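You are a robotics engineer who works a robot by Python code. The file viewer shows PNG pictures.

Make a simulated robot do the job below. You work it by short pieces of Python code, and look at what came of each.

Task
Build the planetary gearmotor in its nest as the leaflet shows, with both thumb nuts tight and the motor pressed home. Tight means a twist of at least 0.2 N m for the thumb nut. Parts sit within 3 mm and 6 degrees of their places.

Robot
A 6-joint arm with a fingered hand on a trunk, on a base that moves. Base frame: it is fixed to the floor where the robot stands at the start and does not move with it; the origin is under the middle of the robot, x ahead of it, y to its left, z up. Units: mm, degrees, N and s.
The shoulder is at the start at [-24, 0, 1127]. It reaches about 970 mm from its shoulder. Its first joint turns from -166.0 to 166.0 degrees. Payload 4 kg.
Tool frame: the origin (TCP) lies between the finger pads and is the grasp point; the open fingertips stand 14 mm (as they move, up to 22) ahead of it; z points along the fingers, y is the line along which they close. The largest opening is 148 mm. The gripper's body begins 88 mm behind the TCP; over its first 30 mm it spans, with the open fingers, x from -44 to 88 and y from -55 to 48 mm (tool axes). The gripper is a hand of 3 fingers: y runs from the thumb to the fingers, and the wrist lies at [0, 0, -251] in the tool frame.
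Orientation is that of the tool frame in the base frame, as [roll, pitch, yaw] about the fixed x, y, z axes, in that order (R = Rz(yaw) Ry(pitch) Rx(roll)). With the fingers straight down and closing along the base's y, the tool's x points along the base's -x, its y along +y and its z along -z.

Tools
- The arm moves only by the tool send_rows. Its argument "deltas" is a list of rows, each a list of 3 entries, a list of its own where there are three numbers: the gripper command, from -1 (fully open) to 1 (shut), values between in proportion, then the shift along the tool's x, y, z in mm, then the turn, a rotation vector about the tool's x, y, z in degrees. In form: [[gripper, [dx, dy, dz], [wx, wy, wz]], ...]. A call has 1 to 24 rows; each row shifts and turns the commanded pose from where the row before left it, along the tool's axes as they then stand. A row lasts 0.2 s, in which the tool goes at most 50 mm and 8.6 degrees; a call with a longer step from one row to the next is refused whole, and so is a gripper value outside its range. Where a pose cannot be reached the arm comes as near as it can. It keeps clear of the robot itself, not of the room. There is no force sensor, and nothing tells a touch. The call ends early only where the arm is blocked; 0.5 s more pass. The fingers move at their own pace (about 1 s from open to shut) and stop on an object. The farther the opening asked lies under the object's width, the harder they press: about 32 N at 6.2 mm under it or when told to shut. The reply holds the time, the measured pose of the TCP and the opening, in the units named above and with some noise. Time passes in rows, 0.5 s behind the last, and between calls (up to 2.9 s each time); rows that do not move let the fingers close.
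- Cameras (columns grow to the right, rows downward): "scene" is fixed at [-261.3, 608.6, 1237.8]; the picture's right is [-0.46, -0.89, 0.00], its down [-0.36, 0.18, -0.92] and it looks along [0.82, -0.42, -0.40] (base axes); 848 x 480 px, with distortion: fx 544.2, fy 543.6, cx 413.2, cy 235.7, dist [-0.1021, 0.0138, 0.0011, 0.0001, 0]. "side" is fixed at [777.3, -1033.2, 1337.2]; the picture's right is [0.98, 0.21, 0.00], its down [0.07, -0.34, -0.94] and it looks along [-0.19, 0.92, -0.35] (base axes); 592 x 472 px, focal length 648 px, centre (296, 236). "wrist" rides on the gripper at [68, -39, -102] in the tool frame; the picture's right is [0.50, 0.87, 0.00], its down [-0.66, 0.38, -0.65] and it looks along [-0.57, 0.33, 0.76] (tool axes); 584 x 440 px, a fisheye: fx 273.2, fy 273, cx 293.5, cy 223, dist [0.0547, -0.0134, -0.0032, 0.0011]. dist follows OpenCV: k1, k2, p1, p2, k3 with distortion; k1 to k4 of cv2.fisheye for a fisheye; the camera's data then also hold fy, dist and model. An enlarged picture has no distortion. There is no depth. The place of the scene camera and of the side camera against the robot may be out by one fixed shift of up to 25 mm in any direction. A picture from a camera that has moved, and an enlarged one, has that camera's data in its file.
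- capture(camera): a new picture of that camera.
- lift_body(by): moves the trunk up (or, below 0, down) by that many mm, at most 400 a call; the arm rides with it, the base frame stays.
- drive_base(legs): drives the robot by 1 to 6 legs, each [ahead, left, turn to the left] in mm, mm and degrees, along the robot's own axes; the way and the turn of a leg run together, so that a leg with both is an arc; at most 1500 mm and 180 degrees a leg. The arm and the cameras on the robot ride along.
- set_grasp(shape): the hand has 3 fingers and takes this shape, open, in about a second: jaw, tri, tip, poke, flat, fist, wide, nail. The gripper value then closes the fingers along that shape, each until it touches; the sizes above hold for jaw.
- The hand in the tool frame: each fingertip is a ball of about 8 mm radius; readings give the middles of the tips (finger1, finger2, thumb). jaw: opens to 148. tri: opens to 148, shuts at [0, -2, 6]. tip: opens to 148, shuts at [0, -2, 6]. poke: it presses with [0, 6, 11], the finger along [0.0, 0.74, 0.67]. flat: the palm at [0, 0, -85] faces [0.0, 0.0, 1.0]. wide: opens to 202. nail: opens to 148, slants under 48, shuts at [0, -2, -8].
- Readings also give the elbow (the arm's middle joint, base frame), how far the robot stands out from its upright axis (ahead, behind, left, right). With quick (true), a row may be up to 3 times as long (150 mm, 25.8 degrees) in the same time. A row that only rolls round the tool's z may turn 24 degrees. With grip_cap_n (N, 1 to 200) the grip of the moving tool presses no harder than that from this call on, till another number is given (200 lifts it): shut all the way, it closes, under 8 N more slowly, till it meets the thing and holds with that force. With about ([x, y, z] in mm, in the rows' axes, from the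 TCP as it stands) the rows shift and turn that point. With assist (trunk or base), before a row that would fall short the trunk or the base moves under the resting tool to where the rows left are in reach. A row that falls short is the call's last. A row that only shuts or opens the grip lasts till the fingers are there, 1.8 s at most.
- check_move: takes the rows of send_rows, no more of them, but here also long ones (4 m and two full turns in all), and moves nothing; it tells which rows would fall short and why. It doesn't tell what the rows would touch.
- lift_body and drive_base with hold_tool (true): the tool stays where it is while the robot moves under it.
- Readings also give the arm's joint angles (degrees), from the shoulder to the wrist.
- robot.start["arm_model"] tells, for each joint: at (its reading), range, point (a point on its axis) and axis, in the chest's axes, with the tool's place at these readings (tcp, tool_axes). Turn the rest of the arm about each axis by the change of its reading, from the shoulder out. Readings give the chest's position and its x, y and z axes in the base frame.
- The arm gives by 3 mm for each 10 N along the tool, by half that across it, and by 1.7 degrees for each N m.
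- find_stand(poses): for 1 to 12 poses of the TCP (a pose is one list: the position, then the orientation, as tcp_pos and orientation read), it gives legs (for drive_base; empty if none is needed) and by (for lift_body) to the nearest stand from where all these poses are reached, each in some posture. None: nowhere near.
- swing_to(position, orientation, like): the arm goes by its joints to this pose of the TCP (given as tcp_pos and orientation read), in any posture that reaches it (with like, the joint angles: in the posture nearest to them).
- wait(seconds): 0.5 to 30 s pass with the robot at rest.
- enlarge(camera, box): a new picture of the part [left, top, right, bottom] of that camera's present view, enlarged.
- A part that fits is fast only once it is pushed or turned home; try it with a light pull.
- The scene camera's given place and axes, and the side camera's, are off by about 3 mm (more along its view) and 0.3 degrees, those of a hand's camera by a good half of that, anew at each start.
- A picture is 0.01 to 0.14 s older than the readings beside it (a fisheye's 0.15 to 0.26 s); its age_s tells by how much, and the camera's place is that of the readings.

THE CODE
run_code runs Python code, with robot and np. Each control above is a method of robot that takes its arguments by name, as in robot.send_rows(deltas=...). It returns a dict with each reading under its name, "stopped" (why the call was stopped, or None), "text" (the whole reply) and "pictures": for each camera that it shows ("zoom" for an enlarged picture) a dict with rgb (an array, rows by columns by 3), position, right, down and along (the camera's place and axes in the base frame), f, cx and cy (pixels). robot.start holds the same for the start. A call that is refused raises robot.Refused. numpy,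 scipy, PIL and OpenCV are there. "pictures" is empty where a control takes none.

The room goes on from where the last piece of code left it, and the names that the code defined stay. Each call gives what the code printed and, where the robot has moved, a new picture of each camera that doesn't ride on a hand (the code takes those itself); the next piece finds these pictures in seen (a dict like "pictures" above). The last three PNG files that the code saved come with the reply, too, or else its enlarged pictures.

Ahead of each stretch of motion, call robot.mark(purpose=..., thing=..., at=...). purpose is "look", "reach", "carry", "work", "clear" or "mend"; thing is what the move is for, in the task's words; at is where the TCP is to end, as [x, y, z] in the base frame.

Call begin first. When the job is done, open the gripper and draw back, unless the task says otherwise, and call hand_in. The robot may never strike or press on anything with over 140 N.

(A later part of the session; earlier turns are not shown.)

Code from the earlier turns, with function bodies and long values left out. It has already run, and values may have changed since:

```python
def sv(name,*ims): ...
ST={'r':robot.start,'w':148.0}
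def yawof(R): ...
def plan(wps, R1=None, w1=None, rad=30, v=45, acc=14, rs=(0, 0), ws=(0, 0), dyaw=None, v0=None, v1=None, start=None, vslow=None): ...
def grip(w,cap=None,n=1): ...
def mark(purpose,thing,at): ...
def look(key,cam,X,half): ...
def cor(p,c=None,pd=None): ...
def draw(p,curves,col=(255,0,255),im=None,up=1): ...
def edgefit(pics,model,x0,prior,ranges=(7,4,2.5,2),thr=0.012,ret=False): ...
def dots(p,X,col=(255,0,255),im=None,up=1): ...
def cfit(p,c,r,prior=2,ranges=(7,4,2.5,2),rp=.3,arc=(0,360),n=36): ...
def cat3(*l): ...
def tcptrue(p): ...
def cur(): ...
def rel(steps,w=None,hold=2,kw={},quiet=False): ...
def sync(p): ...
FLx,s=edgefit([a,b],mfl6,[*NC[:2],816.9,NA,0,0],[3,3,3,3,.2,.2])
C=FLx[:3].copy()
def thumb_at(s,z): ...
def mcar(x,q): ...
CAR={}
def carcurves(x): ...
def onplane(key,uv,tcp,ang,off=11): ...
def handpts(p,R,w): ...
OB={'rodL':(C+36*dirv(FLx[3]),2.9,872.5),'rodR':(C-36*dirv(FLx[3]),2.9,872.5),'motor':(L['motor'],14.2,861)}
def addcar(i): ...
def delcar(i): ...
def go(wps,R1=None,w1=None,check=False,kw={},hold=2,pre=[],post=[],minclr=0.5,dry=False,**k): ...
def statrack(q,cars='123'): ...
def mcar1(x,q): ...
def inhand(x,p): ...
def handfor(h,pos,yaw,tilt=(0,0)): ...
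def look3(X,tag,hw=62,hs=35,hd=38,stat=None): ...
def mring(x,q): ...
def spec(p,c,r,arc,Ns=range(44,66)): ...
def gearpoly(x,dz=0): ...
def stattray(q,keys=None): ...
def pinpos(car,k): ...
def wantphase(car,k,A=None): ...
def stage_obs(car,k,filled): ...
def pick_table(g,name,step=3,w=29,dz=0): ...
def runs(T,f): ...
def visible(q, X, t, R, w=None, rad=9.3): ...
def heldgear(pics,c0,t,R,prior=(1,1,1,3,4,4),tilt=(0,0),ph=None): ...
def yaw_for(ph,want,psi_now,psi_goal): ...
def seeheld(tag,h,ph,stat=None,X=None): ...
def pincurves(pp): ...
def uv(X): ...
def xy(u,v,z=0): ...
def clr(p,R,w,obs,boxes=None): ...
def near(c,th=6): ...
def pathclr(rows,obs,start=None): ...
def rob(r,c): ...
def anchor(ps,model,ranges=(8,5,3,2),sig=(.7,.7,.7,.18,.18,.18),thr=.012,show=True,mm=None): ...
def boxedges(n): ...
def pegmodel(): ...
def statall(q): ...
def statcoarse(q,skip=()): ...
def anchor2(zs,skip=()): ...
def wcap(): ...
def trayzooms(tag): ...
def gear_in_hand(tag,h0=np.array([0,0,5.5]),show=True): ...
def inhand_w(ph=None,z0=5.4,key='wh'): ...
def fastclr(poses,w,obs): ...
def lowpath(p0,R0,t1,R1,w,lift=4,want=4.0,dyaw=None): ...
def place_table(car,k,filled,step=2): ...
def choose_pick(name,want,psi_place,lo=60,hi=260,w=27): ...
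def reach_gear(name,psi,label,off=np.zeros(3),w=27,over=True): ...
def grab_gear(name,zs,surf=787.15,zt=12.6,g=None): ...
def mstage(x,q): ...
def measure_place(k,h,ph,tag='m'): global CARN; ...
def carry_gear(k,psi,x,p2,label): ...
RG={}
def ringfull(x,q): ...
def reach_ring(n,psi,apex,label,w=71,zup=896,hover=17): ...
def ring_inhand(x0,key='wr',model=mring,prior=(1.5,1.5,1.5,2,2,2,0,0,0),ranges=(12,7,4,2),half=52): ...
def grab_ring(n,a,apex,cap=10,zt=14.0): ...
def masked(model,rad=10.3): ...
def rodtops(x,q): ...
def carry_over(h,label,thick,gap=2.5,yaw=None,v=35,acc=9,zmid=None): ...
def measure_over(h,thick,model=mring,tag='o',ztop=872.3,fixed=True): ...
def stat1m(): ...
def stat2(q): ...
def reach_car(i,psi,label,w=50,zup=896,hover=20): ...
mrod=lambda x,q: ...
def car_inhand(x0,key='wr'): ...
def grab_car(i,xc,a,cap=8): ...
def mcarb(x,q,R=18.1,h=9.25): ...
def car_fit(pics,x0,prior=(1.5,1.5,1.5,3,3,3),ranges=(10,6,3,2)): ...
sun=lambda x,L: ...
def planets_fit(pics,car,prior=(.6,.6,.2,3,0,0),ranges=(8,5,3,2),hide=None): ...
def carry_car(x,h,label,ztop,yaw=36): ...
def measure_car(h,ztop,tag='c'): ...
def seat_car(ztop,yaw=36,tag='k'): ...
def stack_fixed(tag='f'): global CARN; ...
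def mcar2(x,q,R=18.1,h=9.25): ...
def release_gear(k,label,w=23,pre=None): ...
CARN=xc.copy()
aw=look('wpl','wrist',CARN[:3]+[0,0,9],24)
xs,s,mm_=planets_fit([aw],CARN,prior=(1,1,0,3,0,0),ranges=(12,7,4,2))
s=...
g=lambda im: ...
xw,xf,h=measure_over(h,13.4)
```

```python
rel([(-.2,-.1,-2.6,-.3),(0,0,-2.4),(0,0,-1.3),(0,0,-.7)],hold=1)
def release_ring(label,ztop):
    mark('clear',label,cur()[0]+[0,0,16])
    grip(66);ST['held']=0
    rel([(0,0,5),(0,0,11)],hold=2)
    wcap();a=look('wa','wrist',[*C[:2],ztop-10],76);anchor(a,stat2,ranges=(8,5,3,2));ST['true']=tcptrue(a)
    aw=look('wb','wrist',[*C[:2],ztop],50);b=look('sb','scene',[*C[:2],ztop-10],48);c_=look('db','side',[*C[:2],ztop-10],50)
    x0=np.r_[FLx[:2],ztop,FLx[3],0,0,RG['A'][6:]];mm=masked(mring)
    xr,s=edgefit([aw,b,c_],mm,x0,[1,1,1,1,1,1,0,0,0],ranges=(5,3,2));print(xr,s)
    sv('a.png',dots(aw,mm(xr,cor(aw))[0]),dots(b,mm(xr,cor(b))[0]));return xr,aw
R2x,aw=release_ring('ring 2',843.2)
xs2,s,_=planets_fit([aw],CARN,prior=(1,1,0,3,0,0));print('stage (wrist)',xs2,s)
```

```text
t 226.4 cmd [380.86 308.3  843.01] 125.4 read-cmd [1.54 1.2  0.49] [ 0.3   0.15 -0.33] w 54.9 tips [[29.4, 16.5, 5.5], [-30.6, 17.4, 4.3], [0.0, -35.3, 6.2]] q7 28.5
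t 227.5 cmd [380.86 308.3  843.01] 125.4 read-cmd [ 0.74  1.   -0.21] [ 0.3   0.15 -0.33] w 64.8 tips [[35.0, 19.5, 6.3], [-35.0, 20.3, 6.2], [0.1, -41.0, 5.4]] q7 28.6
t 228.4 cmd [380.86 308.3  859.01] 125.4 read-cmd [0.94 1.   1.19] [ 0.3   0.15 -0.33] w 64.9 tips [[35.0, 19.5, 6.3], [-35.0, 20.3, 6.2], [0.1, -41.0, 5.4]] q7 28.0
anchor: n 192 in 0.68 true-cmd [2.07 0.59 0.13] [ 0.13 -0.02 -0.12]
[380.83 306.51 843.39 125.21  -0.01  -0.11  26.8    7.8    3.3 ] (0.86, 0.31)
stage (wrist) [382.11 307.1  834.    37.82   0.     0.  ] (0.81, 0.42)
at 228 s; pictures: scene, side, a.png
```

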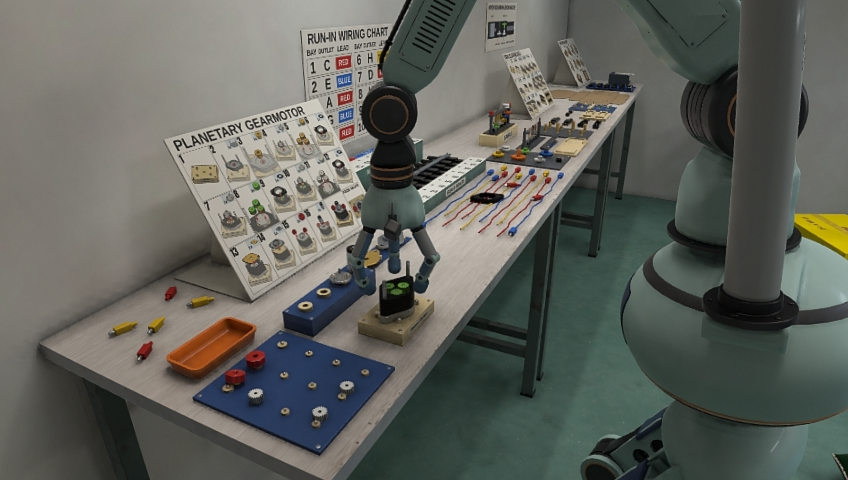

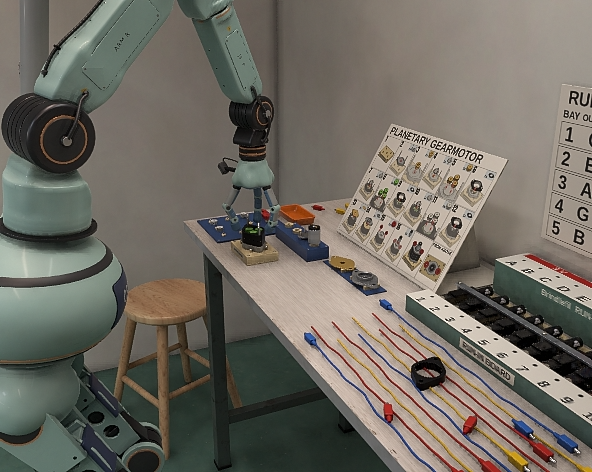

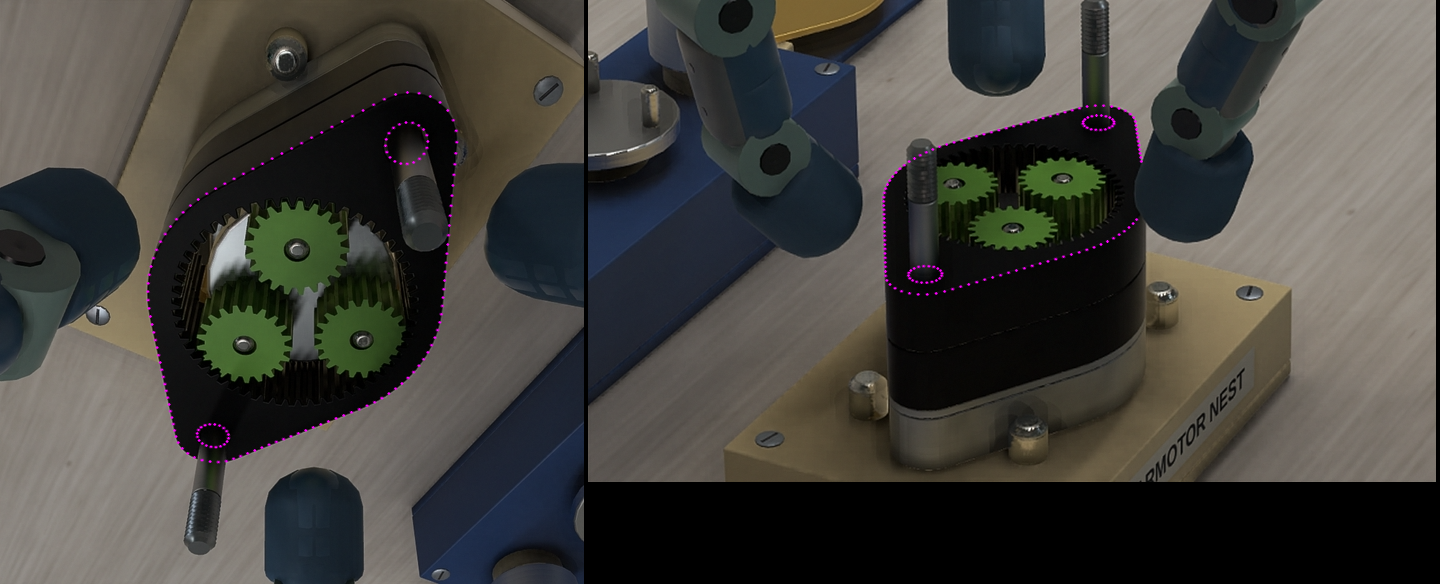

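```python
STAGE2=xs2.copy();OB.pop('car2n',None)
a=reach_car('3',136,'carrier 3',w=48)
ST['true']=tcptrue(a)
anchor([a],lambda q:cat3(mcarb(CAR['3'][:6],q)),ranges=(12,7,4,2),sig=(1,1,1,.18,.18,.18))
xc,s,mm=car_fit([a],CAR['3'][:6],prior=(1,1,0,2,0,0),ranges=(5,3,2));print(xc,s)
b=look('sp','scene',CAR['3'][:3]+[0,0,10],50)
sv('a.png',dots(a,mm(xc,cor(a))[0]),dots(b,mcarb(CAR['3'][:6],cor(b))[0]))
```

```text
grip clearance {'motor': np.float64(5.2), 'pin30': np.float64(7.5), 'pin31': np.float64(7.5), 'pin32': np.float64(7.5), 'rack': np.float64(0.1)}
clearance {'motor': 4.6}
10 rows; t 230.9 cmd [492.01 357.66 845.71] 136.0 read-cmd [1.89 2.04 0.69] [-0.    0.14 -0.4 ] w 48.3 tips [[26.7, 16.2, 6.5], [-26.8, 14.7, 6.1], [-0.2, -32.0, 6.3]] q7 7.0
anchor: n 152 in 0.71 true-cmd [1.69 1.34 0.66] [-0.03  0.04 -0.28]
[491.93 357.64 821.91 106.02   0.     0.  ] (0.75, 0.45)
at 231 s; pictures: scene, side, a.png
```

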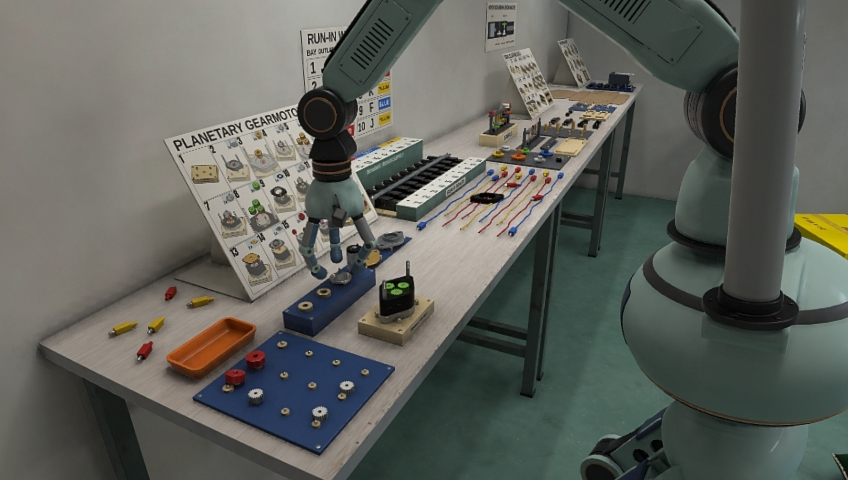

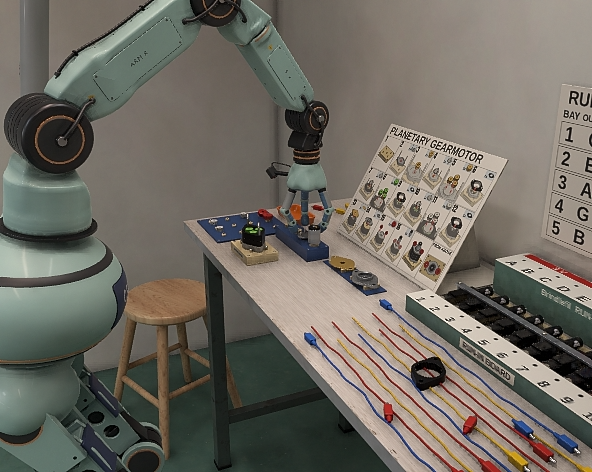

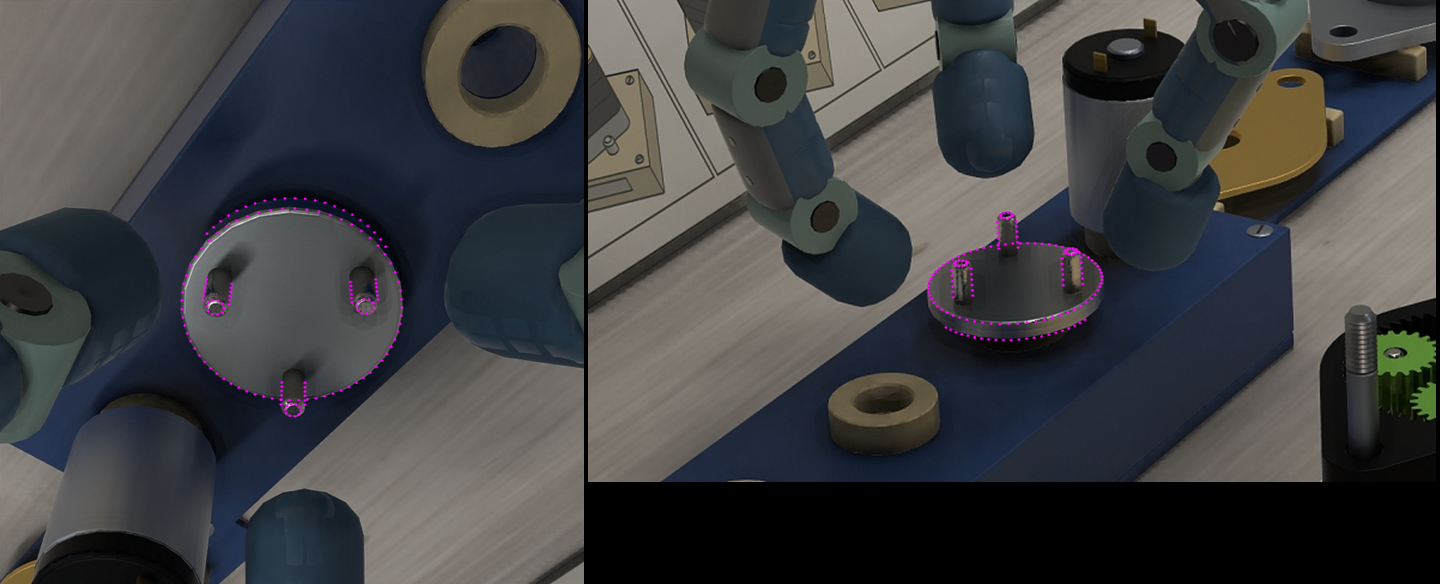

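```python
sync(a);p,R=cur();d=np.r_[xc[:2],826.4]-p
rel([(d[0],d[1],d[2]*.3),(0,0,d[2]*.42),(0,0,d[2]*.28)],hold=0)
grip(0,cap=8);ST['held']=34;delcar('3')
rel([(0,0,0),(0,0,1.5),(0,0,2.5),(0,0,4),(0,0,5),(0,0,4)],hold=2)
wcap();t,R=cur();a=look('wr','wrist',t,30);ST['true']=t,R=tcptrue(a)
x,s,mm=car_fit([a],np.r_[t[:2],t[2]-4,106,0,0]);h=inhand(x,a);print(x,s,h[0])
b=look('sp','scene',x[:3]-[0,0,4],32);c_=look('dp','side',x[:3]-[0,0,4],32)
xf,s,mm2=car_fit([b,c_],x,prior=(1,1,1,2,2,2),ranges=(8,4,2));print(xf,s)
sv('a.png',dots(a,mm(x,cor(a))[0]),draw(b,sun(xf,13),(0,255,0),im=dots(b,mm2(xf,cor(b))[0])))
```

```text
t 231.9 cmd [491.93 357.64 826.4 ] 135.7 read-cmd [-1.53  1.06  0.9 ] [ 0.03  0.1  -0.12] w 48.3 tips [[26.7, 16.2, 6.5], [-26.8, 14.7, 6.1], [-0.2, -32.0, 6.3]] q7 7.3
t 233.2 cmd [491.93 357.64 826.4 ] 135.7 read-cmd [-1.63  1.16  1.1 ] [ 0.1   0.03 -0.12] w 33.0 tips [[21.2, 12.2, 5.2], [-22.1, 11.5, 4.9], [-0.1, -21.6, 6.0]] q7 7.3
t 235.3 cmd [491.93 357.64 843.4 ] 135.7 read-cmd [ 0.87  1.26 -0.7 ] [ 0.1   0.03 -0.12] w 26.5 tips [[11.3, 5.7, 1.7], [-11.4, 7.1, 0.8], [0.4, -14.0, 3.1]] q7 7.1
[490.26 358.04 842.39 106.    -0.95   0.95] (0.38, 0.31) [ 2.64 -1.02  1.92]
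[496.77 358.01 842.07 106.    -1.88  -7.79] (0.2, 0.09)
at 237 s; pictures: scene, side, a.png
```

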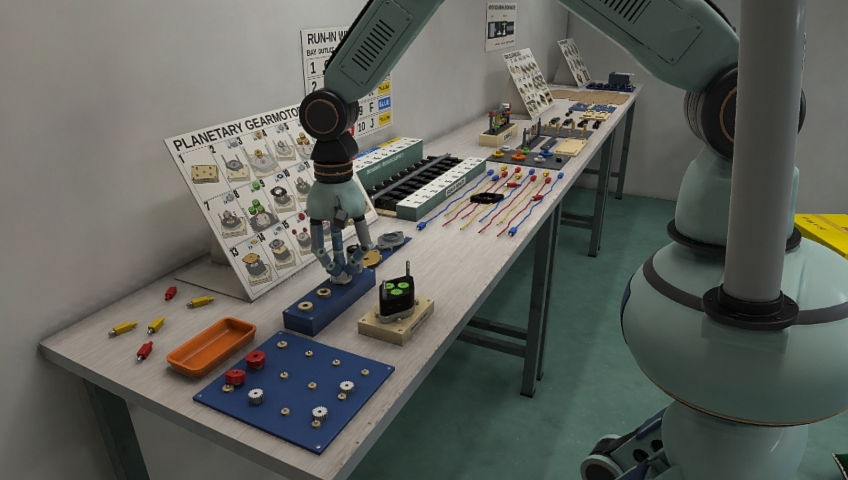

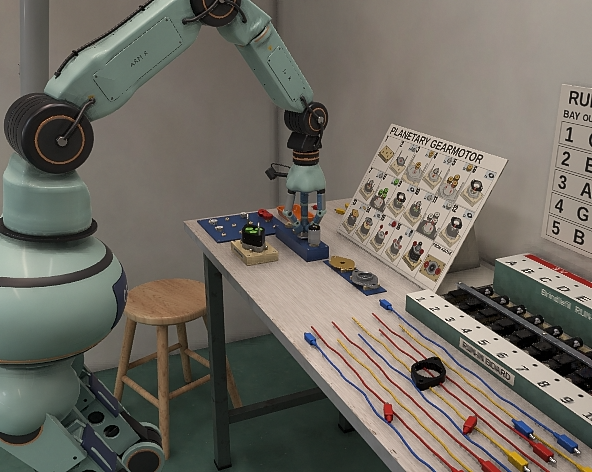

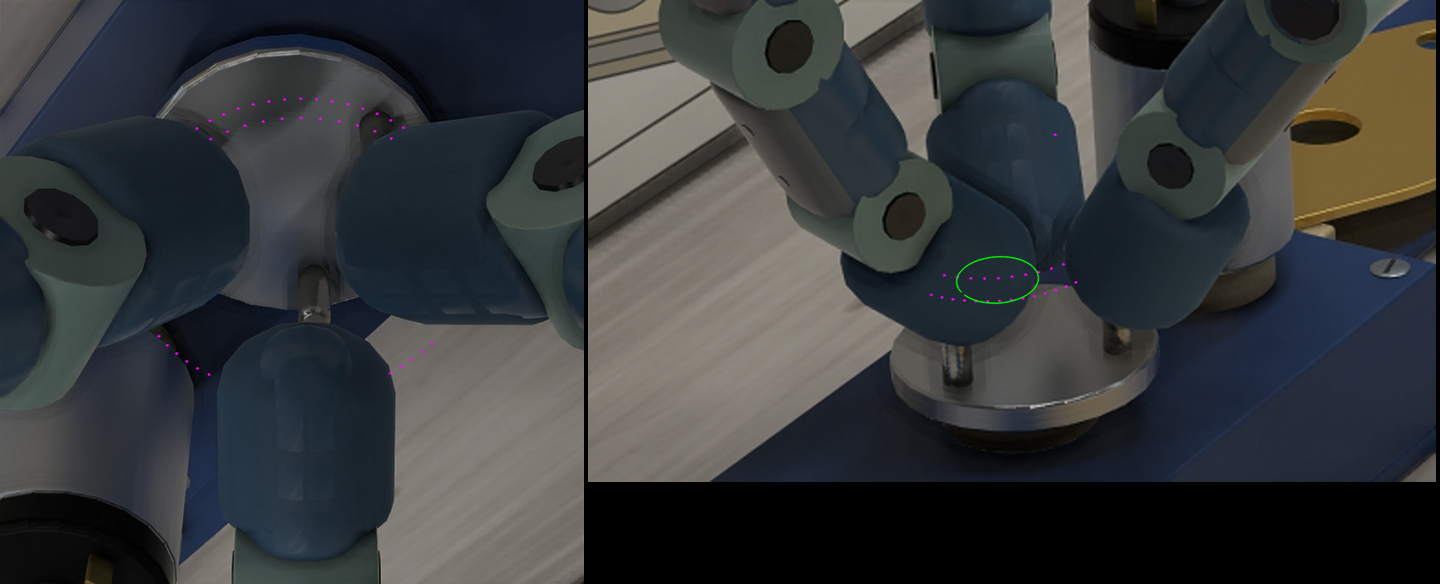

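```python
ST['held']=0;mark('mend','carrier 3',[491.9,357.6,825.3])
rel([(0,0,3.5)],hold=0,quiet=True);grip(48);rel([(0,0,0)],hold=0)
wcap();a=look('wr','wrist',CAR['3'][:3],45);a2=look('wr2','wrist',[470,385,815],60);ST['true']=tcptrue(a)
b=look('sp','scene',CAR['3'][:3]+[0,0,4],40);c_=look('dp','side',CAR['3'][:3]+[0,0,4],36)
xf,s,mm2=car_fit([b],CAR['3'][:6],prior=(1,1,0,4,0,0),ranges=(8,4,2));print(xf,s)
xc,s,mm=car_fit([a],CAR['3'][:6],prior=(1.5,1.5,0,4,0,0),ranges=(12,7,3,2));print(xc,s,ST['true'][0])
sv('a.png',dots(a,mm(xc,cor(a))[0]),dots(b,mm2(xf,cor(b))[0]))
```

```text
t 238.6 cmd [491.93 357.64 846.9 ] 135.7 read-cmd [-0.83 -0.44  1.2 ] [ 0.1   0.03 -0.12] w 48.5 tips [[27.0, 15.9, 5.9], [-28.2, 15.7, 5.8], [0.2, -32.2, 6.1]] q7 7.0
t 238.8 cmd [491.93 357.64 846.9 ] 135.7 read-cmd [-0.83 -0.44  1.2 ] [ 0.1   0.03 -0.12] w 49.2 tips [[27.5, 15.8, 5.9], [-28.2, 15.7, 5.8], [0.2, -32.2, 6.1]] q7 7.0
[493.55 357.96 821.91 109.27   0.     0.  ] (0.57, 0.46)
[493.7  358.31 821.91 108.6    0.     0.  ] (0.48, 0.7) [491.95 357.02 847.74]
at 239 s; pictures: scene, side, a.png
```

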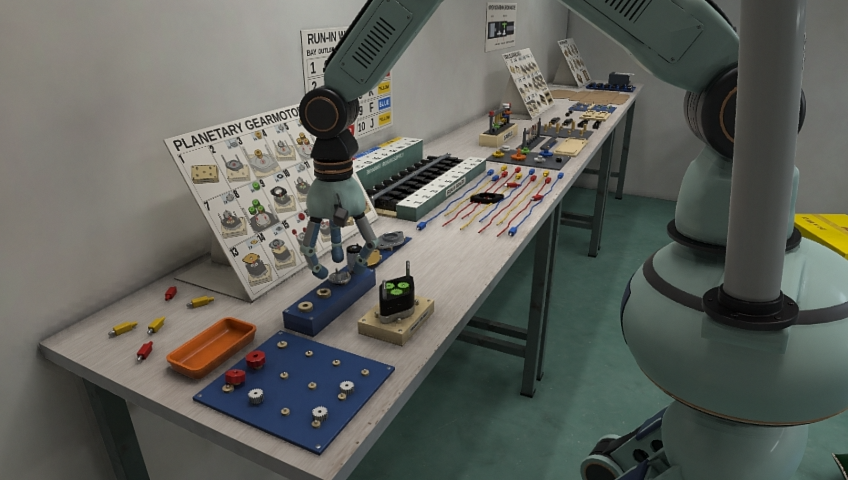

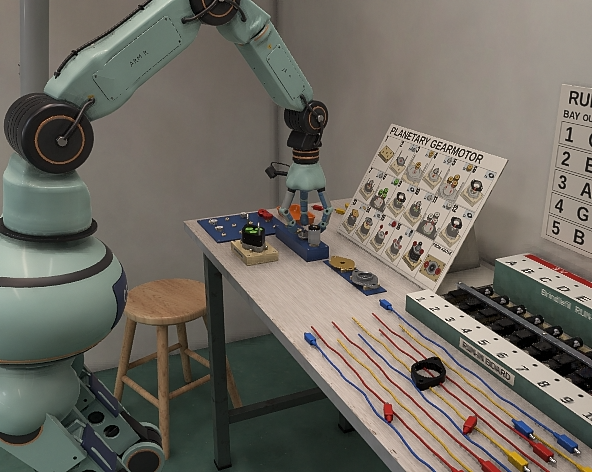

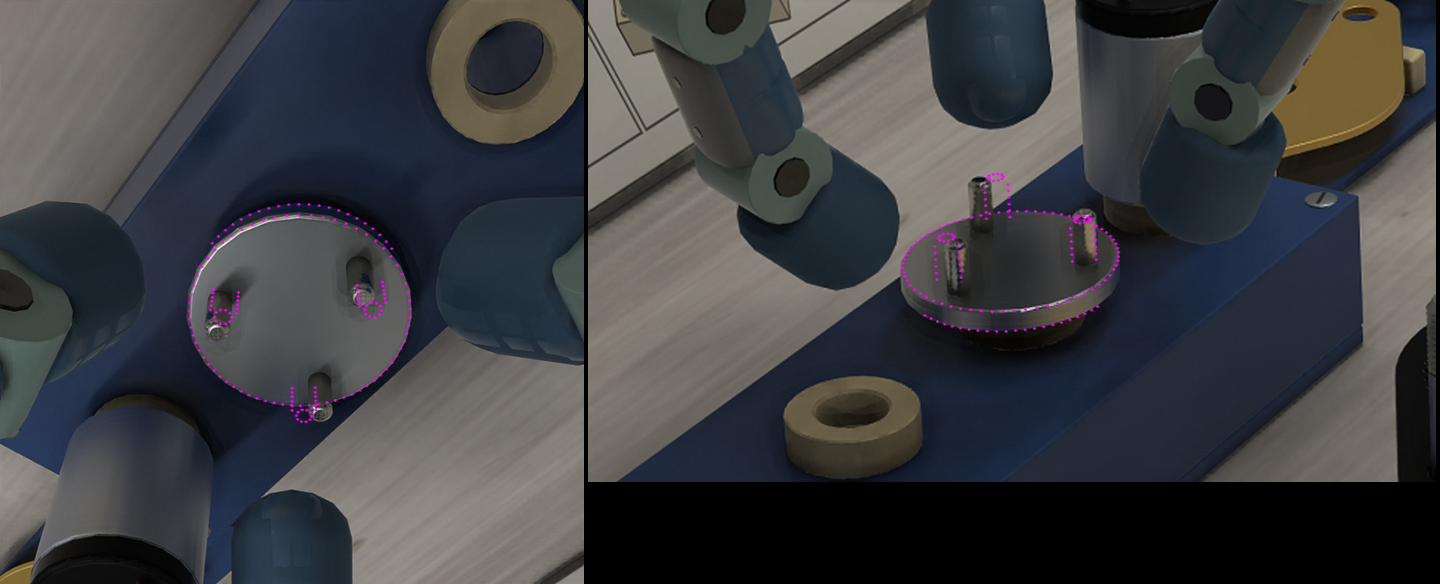

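```python
xc,s,mm=car_fit([a],np.r_[xc[:3],121,0,0],prior=(1.5,1.5,0,4,0,0),ranges=(8,5,3,2));print(xc,s)
xf,s,mm2=car_fit([b],xc,prior=(1,1,0,4,0,0),ranges=(8,4,2));print(xf,s)
CAR['3'][:4]=(xc[:4]+xf[:4])/2
anchor([a],lambda q:cat3(mcarb(CAR['3'][:6],q)),ranges=(5,3,2),sig=(1,1,1,.18,.18,.18))
sync(a);p,R=cur();d=np.r_[CAR['3'][:2],825.0]-p;dy=CAR['3'][3]+30-yawof(R);print(d,dy)
mark('reach','carrier 3',p+d)
rel([(d[0],d[1],d[2]*.25,dy*.55),(0,0,d[2]*.33,dy*.45),(0,0,d[2]*.27),(0,0,d[2]*.15)],hold=2)
wcap();a=look('wr','wrist',CAR['3'][:3],34);ST['true']=tcptrue(a);mm=masked(mcarb)
t,R=anchor([a],lambda q:mm(CAR['3'][:6],q),ranges=(10,6,3,2),sig=(1,1,1,.18,.18,.18));print(t)
b=look('sp','scene',CAR['3'][:3]+[0,0,4],40)
sv('a.png',dots(a,mm(CAR['3'][:6],cor(a))[0]),b['rgb'])
```

```text
[493.69 358.27 821.91 120.98   0.     0.  ] (0.63, 0.52)
[493.67 358.16 821.91 120.85   0.     0.  ] (0.68, 0.44)
anchor: n 153 in 0.75 true-cmd [ 0.62 -0.84 -0.26] [ 0.02 -0.01 -0.06]
[  1.13   1.42 -21.64] 15.260566338303022
t 240.3 cmd [493.68 358.22 825.  ] 150.9 read-cmd [-0.98 -0.52 -0.7 ] [0.15 0.01 0.08] w 48.4 tips [[26.5, 15.1, 5.9], [-28.2, 15.7, 5.8], [0.2, -32.2, 6.1]] q7 -8.5
anchor: n 148 in 0.61 true-cmd [ 0.08 -1.23 -0.03] [ 0.08 -0.07  0.1 ]
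[493.76 356.99 824.97]
at 240 s; pictures: scene, side, a.png
```

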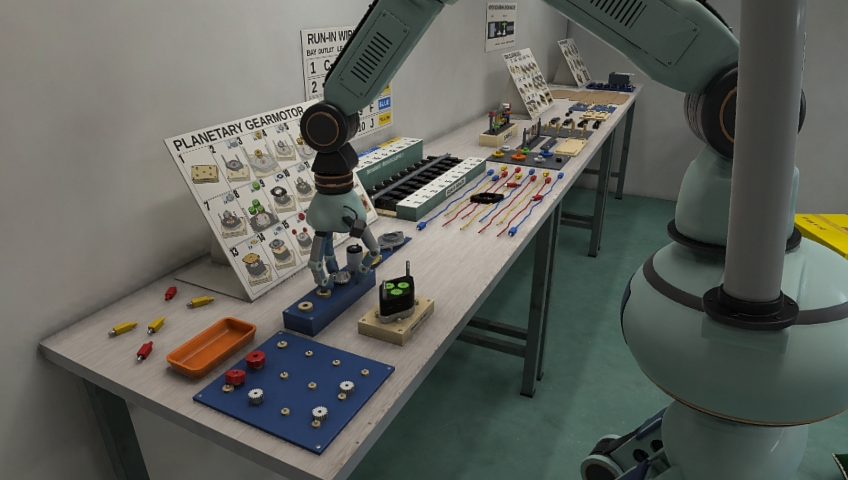

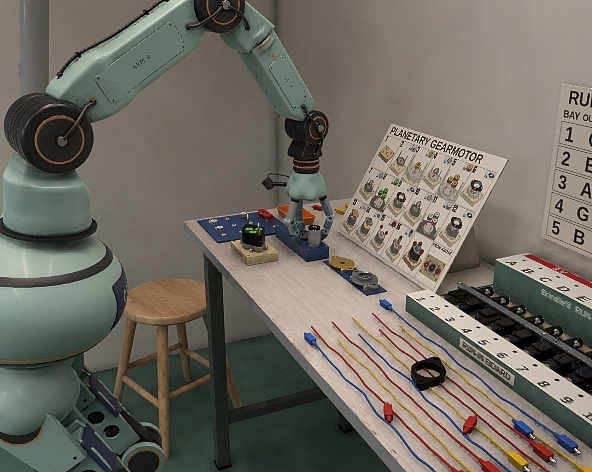

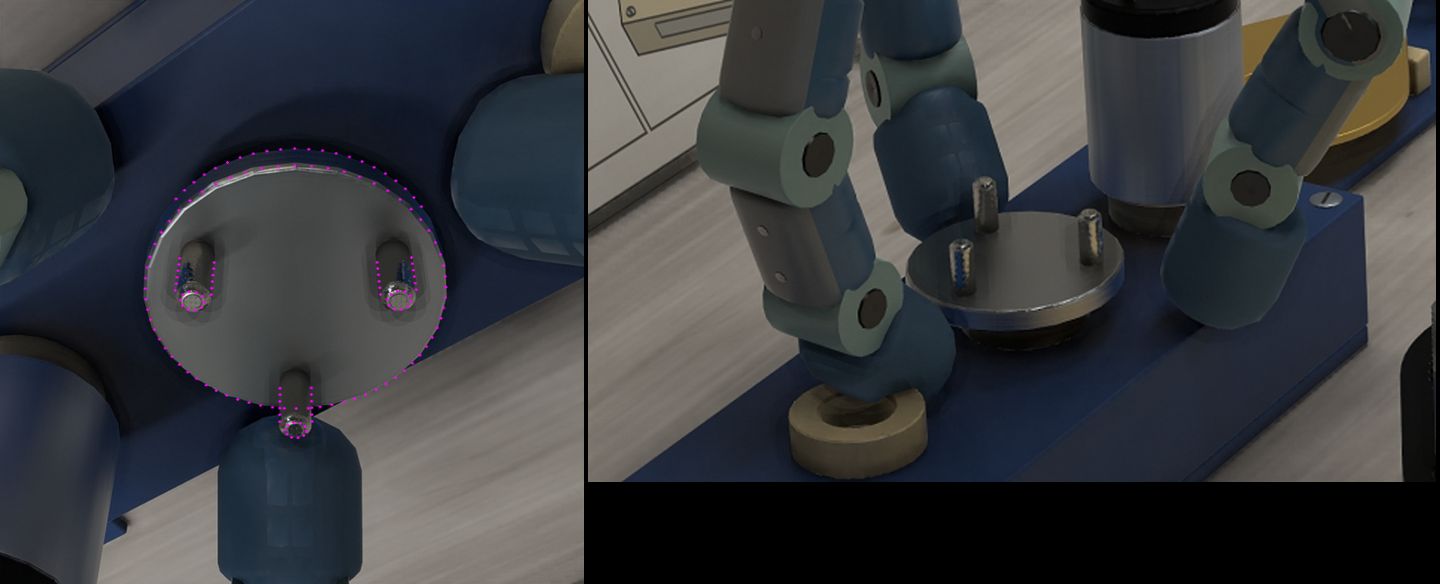

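```python
rel([(-.2,.8,.3)],hold=0,quiet=True)
grip(0,cap=8);ST['held']=34
rel([(0,0,0),(0,0,1.5),(0,0,2.5),(0,0,4),(0,0,5),(0,0,4)],hold=2)
wcap();t,R=cur();a=look('wr','wrist',t,30);ST['true']=t,R=tcptrue(a)
x,s,mm=car_fit([a],np.r_[t[:2],t[2]-3,121,0,0]);h=inhand(x,a);print(x,s,h[0])
b=look('sp','scene',x[:3]-[0,0,4],32);c_=look('dp','side',x[:3]-[0,0,4],32)
xf,s,mm2=car_fit([b,c_],x,prior=(1,1,1,2,2,2),ranges=(8,4,2));print(xf,s)
sv('a.png',dots(a,mm(x,cor(a))[0]),draw(b,sun(xf,13),(0,255,0),im=dots(b,mm2(xf,cor(b))[0])))
```

```text
t 242.2 cmd [493.48 359.02 825.3 ] 150.9 read-cmd [-1.58  0.38 -0.2 ] [ 0.02 -0.03  0.08] w 32.8 tips [[19.9, 10.8, 6.0], [-21.5, 13.2, 5.2], [0.0, -23.8, 6.2]] q7 -8.2
t 243.9 cmd [493.48 359.02 842.3 ] 150.9 read-cmd [-0.78 -0.82  0.7 ] [ 0.02 -0.03  0.08] w 34.4 tips [[18.7, 11.5, 4.9], [-21.6, 11.5, 6.1], [0.0, -23.8, 6.2]] q7 -8.4
[493.54 357.62 839.77 119.33   0.56   1.02] (0.73, 0.42) [-0.8  -0.55  2.83]
[494.01 357.26 839.61 119.37   1.06   0.74] (0.67, 0.41)
at 244 s; pictures: scene, side, a.png
```

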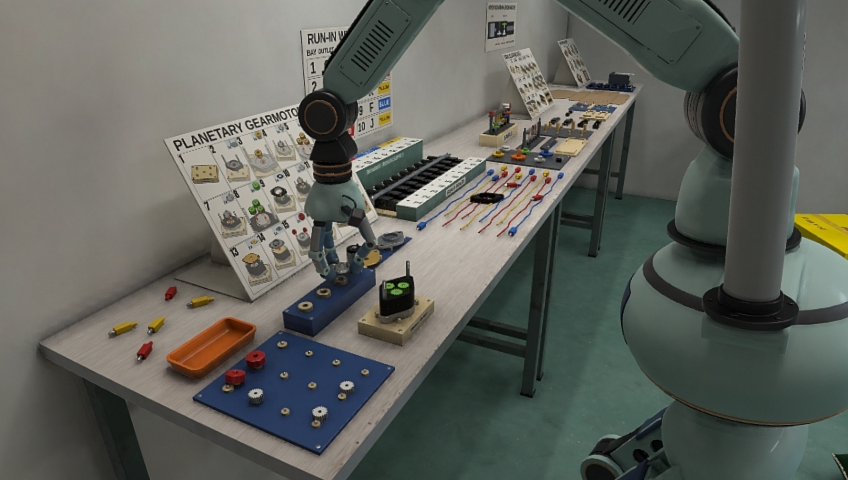

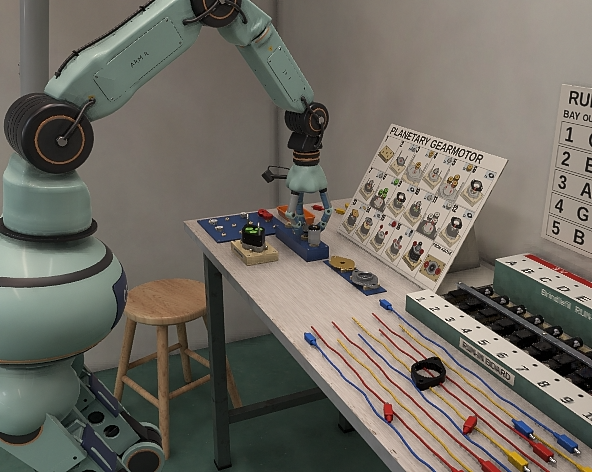

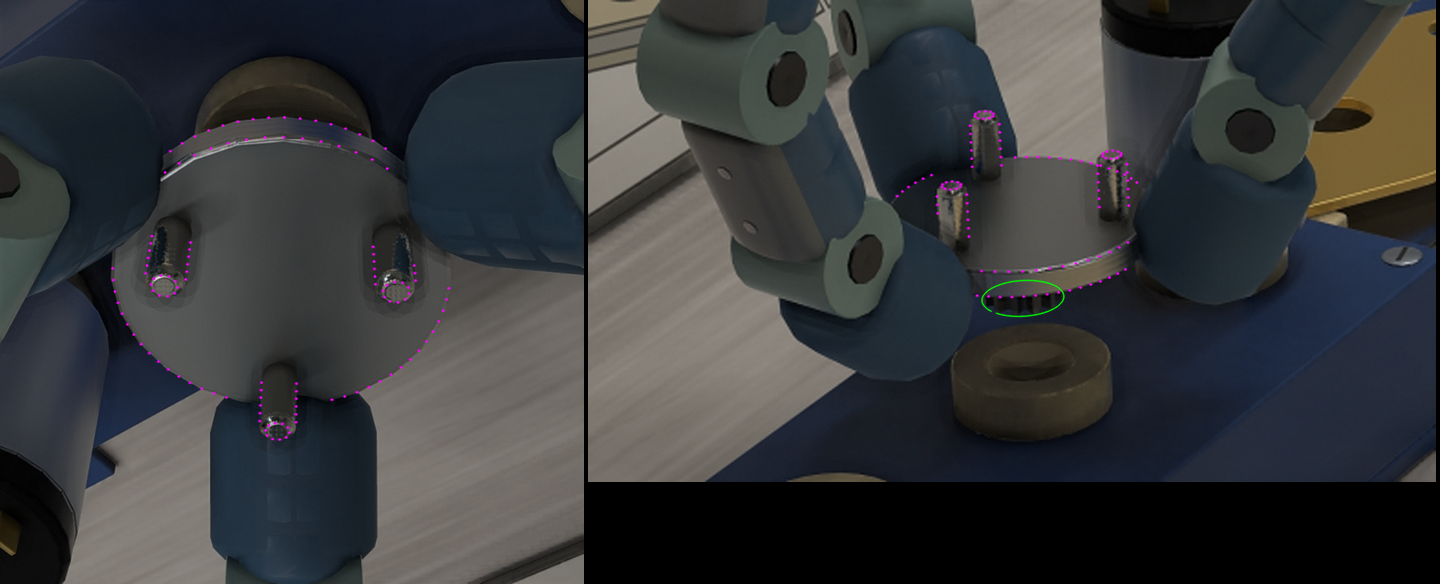

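```python
SUNC=np.array([381.4,306.8])
p,R=cur();t1,R1=handfor(h,np.r_[SUNC,843.1+13+2.6],156.5)
wps,kw,c=lowpath(p,R,t1,R1,34,lift=5)
rows,poses,_=plan(wps,R1,None,v=5,acc=50,**kw)
dm=min(np.linalg.norm(pp_[:2]-OB[n][0][:2]) for pp_,_ in poses for n in('rodL','rodR'));print('disc to rod',dm-21,np.round(wps,1),yawof(R1))
assert dm-21>4
mark('carry','carrier 3',t1-[0,0,5])
go(wps,R1,v=22,acc=5,minclr=1,check=True,**kw)
xw,xf,h=measure_car(h,843.1)
```

```text
low path: clearance 2.7 length 217 from 130
disc to rod -20.68572771277791 [[493.5 359.  866.5]
 [351.8 341.9 866.5]
 [380.5 307.2 866.5]
 [380.5 307.2 861.5]] 188.19348306986967
Traceback (most recent call last):
  File "code168", line 6, in <module>
    assert dm-21>4
           ^^^^^^^
AssertionError
at 244 s; pictures: none, as the robot has not moved
```

```python
mark('carry','carrier 3',t1-[0,0,5])
u=p-t1;u[2]=0;u/=np.linalg.norm(u)
wps=[np.r_[p[:2],893],np.r_[t1[:2],893],t1];kw=dict(rad=[35,12],rs=(25,32))
rows,poses,_=plan(wps,R1,None,v=3,acc=50,**kw)
dm=min(np.hypot(max(np.linalg.norm(pp_[:2]-OB[n][0][:2])-21,0),max(pp_[2]-7-872.5,0)) for pp_,_ in poses for n in('rodL','rodR'));print('disc to rod',dm)
assert dm>4
go(wps,R1,v=22,acc=5,minclr=1,check=True,**kw)
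xw,xf,h=measure_car(h,843.1)
```

```text
disc to rod 14.141181483321184
clearance {'rodR': 4.3, 'flange': 3.1}
15 rows; t 247.0 cmd [380.47 307.22 861.52] 188.2 read-cmd [-1.07 -0.22 -0.22] [0.13 0.18 0.01] w 34.0 tips [[18.7, 11.5, 4.9], [-22.0, 12.0, 4.6], [0.0, -23.8, 6.2]] q7 -32.9
anchor: n 155 in 0.64 true-cmd [-0.4  -0.23 -0.63] [0.07 0.04 0.03]
wrist [380.98 306.53 858.27 156.23   0.12   0.42] (0.78, 0.38) in hand [-0.78 -0.59  2.63]
fixed [381.54 306.33 857.78 157.6    0.83   0.84] (0.46, 0.46)
sun bottom - gap [-0.51 -0.24  2.17]
sun bottom - gap [-0.05 -0.29  1.69]
at 247 s; pictures: scene, side, a.png, b.png
```

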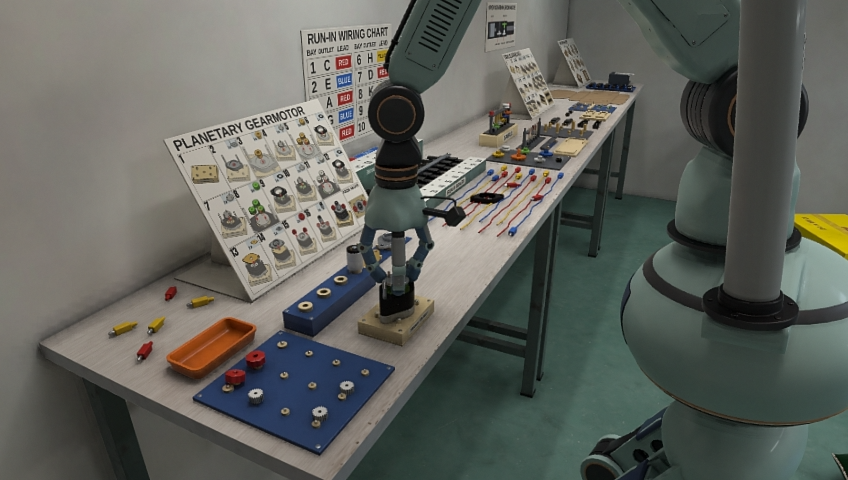

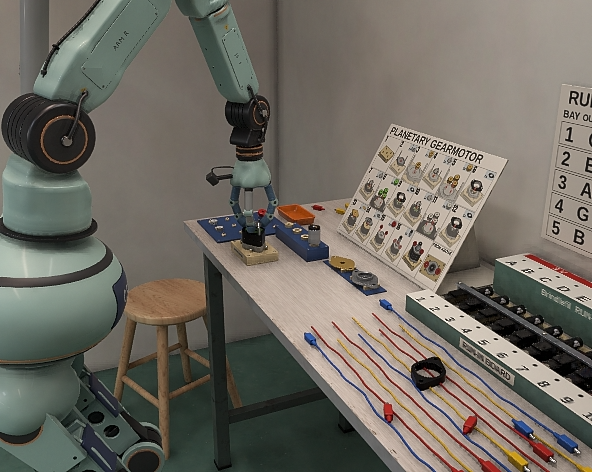

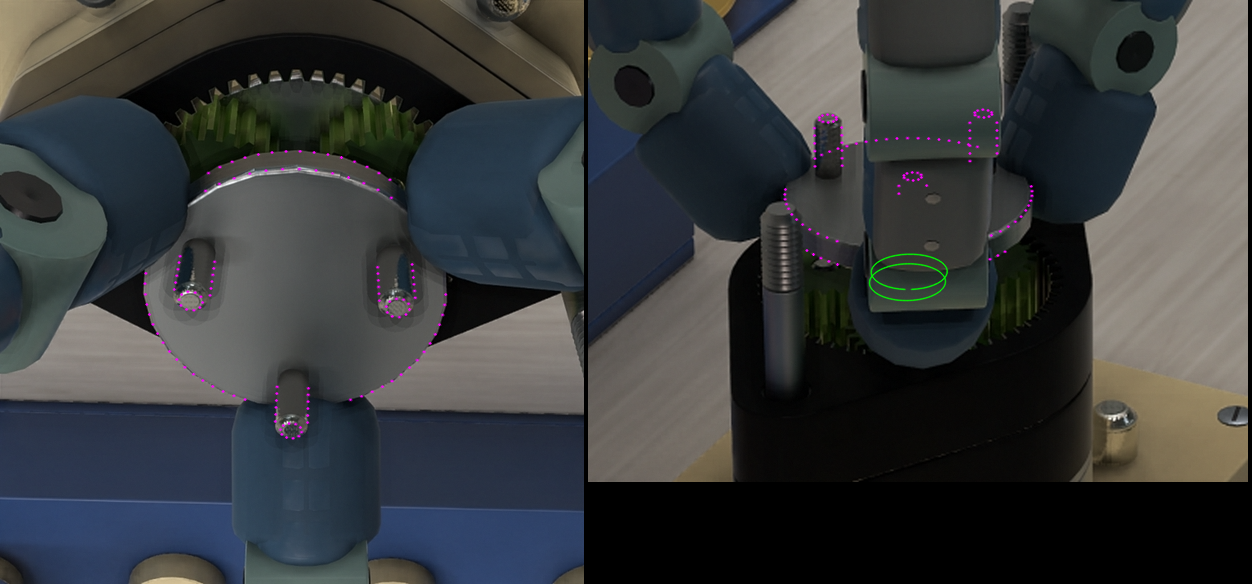

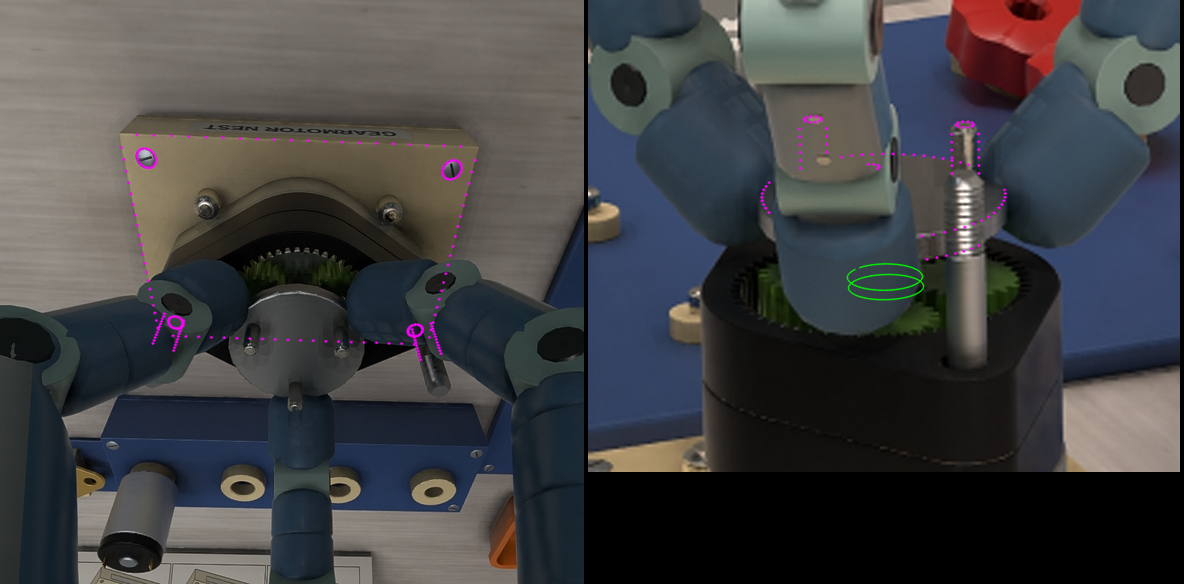

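```python
rel([(.3,.2,-.8),(0,0,-1.3),(0,0,-1.4),(0,0,-1.3)])
xw,xf,h=measure_car(h,843.1)
```

```text
t 248.3 cmd [380.77 307.42 856.72] 188.2 read-cmd [-1.47  0.68  1.08] [0.03 0.17 0.01] w 34.0 tips [[20.1, 10.6, 4.7], [-22.0, 12.0, 4.6], [0.0, -23.8, 6.2]] q7 -32.6
anchor: n 163 in 0.68 true-cmd [-0.16  0.45  1.01] [ 0.01 -0.02  0.03]
wrist [381.34 307.26 855.1  156.19   0.53  -0.09] (0.77, 0.4) in hand [-0.57 -0.72  2.63]
fixed [381.77 307.19 854.74 155.94   0.57   0.13] (0.46, 0.4)
sun bottom - gap [-0.04  0.58 -1.  ]
sun bottom - gap [ 0.34  0.52 -1.36]
at 248 s; pictures: scene, side, a.png, b.png
```

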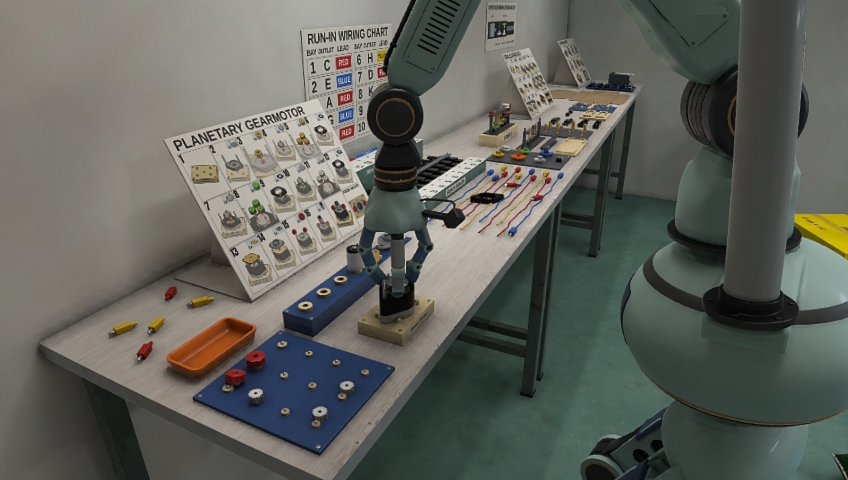

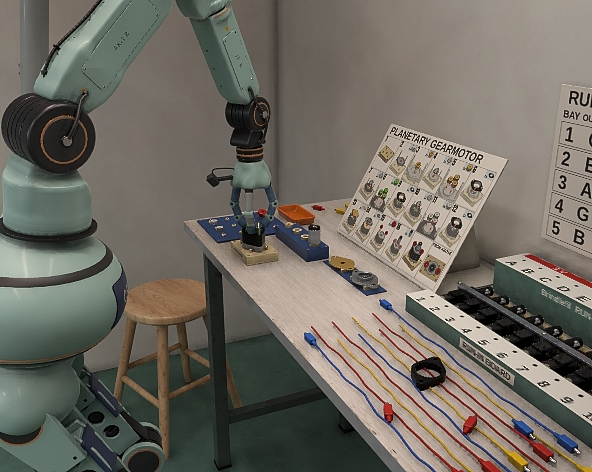

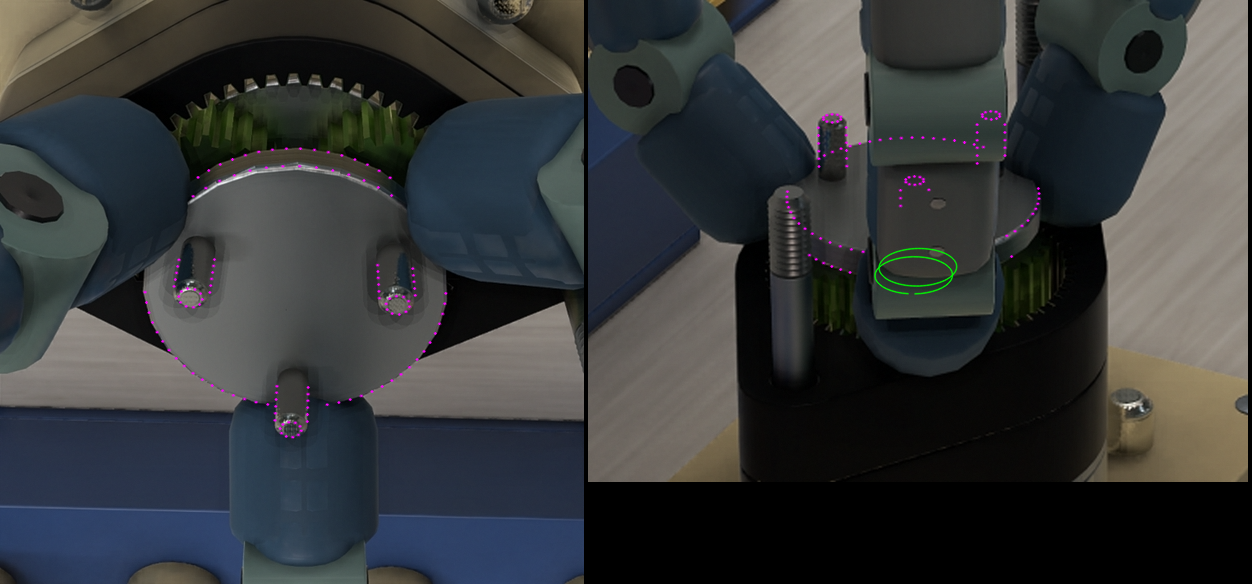

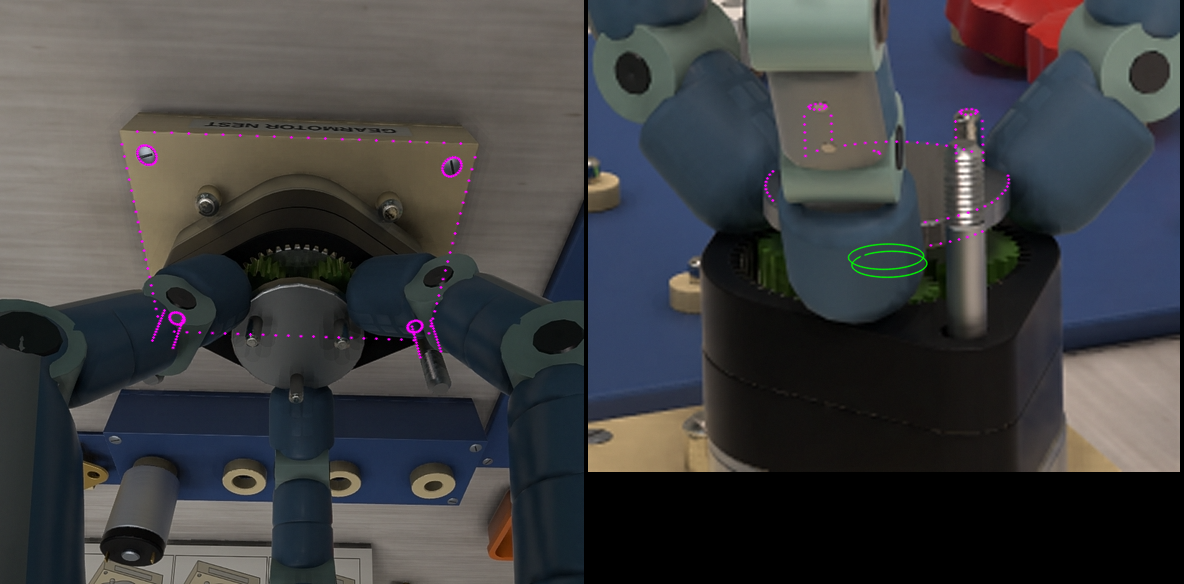

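```python
rel([(-.2,-.4,-.9),(0,0,0)],hold=0,quiet=True)
mark('clear','carrier 3',cur()[0]+[0,0,10])
grip(45);ST['held']=0
rel([(0,0,3),(0,0,7)],hold=2)
xw,xf=seat_car(843.2)
```

```text
t 250.3 cmd [380.57 307.02 855.82] 188.2 read-cmd [-1.87 -0.42  2.38] [0.13 0.18 0.01] w 43.3 tips [[23.4, 13.3, 5.1], [-25.1, 13.9, 6.3], [0.2, -28.7, 6.3]] q7 -32.9
t 251.3 cmd [380.58 307.02 865.82] 188.2 read-cmd [-0.18 -1.72 -0.32] [0.13 0.18 0.01] w 45.0 tips [[26.3, 13.9, 6.3], [-25.8, 15.0, 6.1], [-0.5, -30.4, 6.2]] q7 -33.0
anchor: n 166 in 0.66 true-cmd [-0.9  -1.    0.04] [0.08 0.17 0.03]
wrist [380.84 306.05 847.78  35.7   -0.77   0.22] (0.73, 0.43)
fixed [380.48 306.12 847.29  39.06   0.6   -1.23] (0.63, 0.46)
at 251 s; pictures: scene, side, a.png, b.png
```

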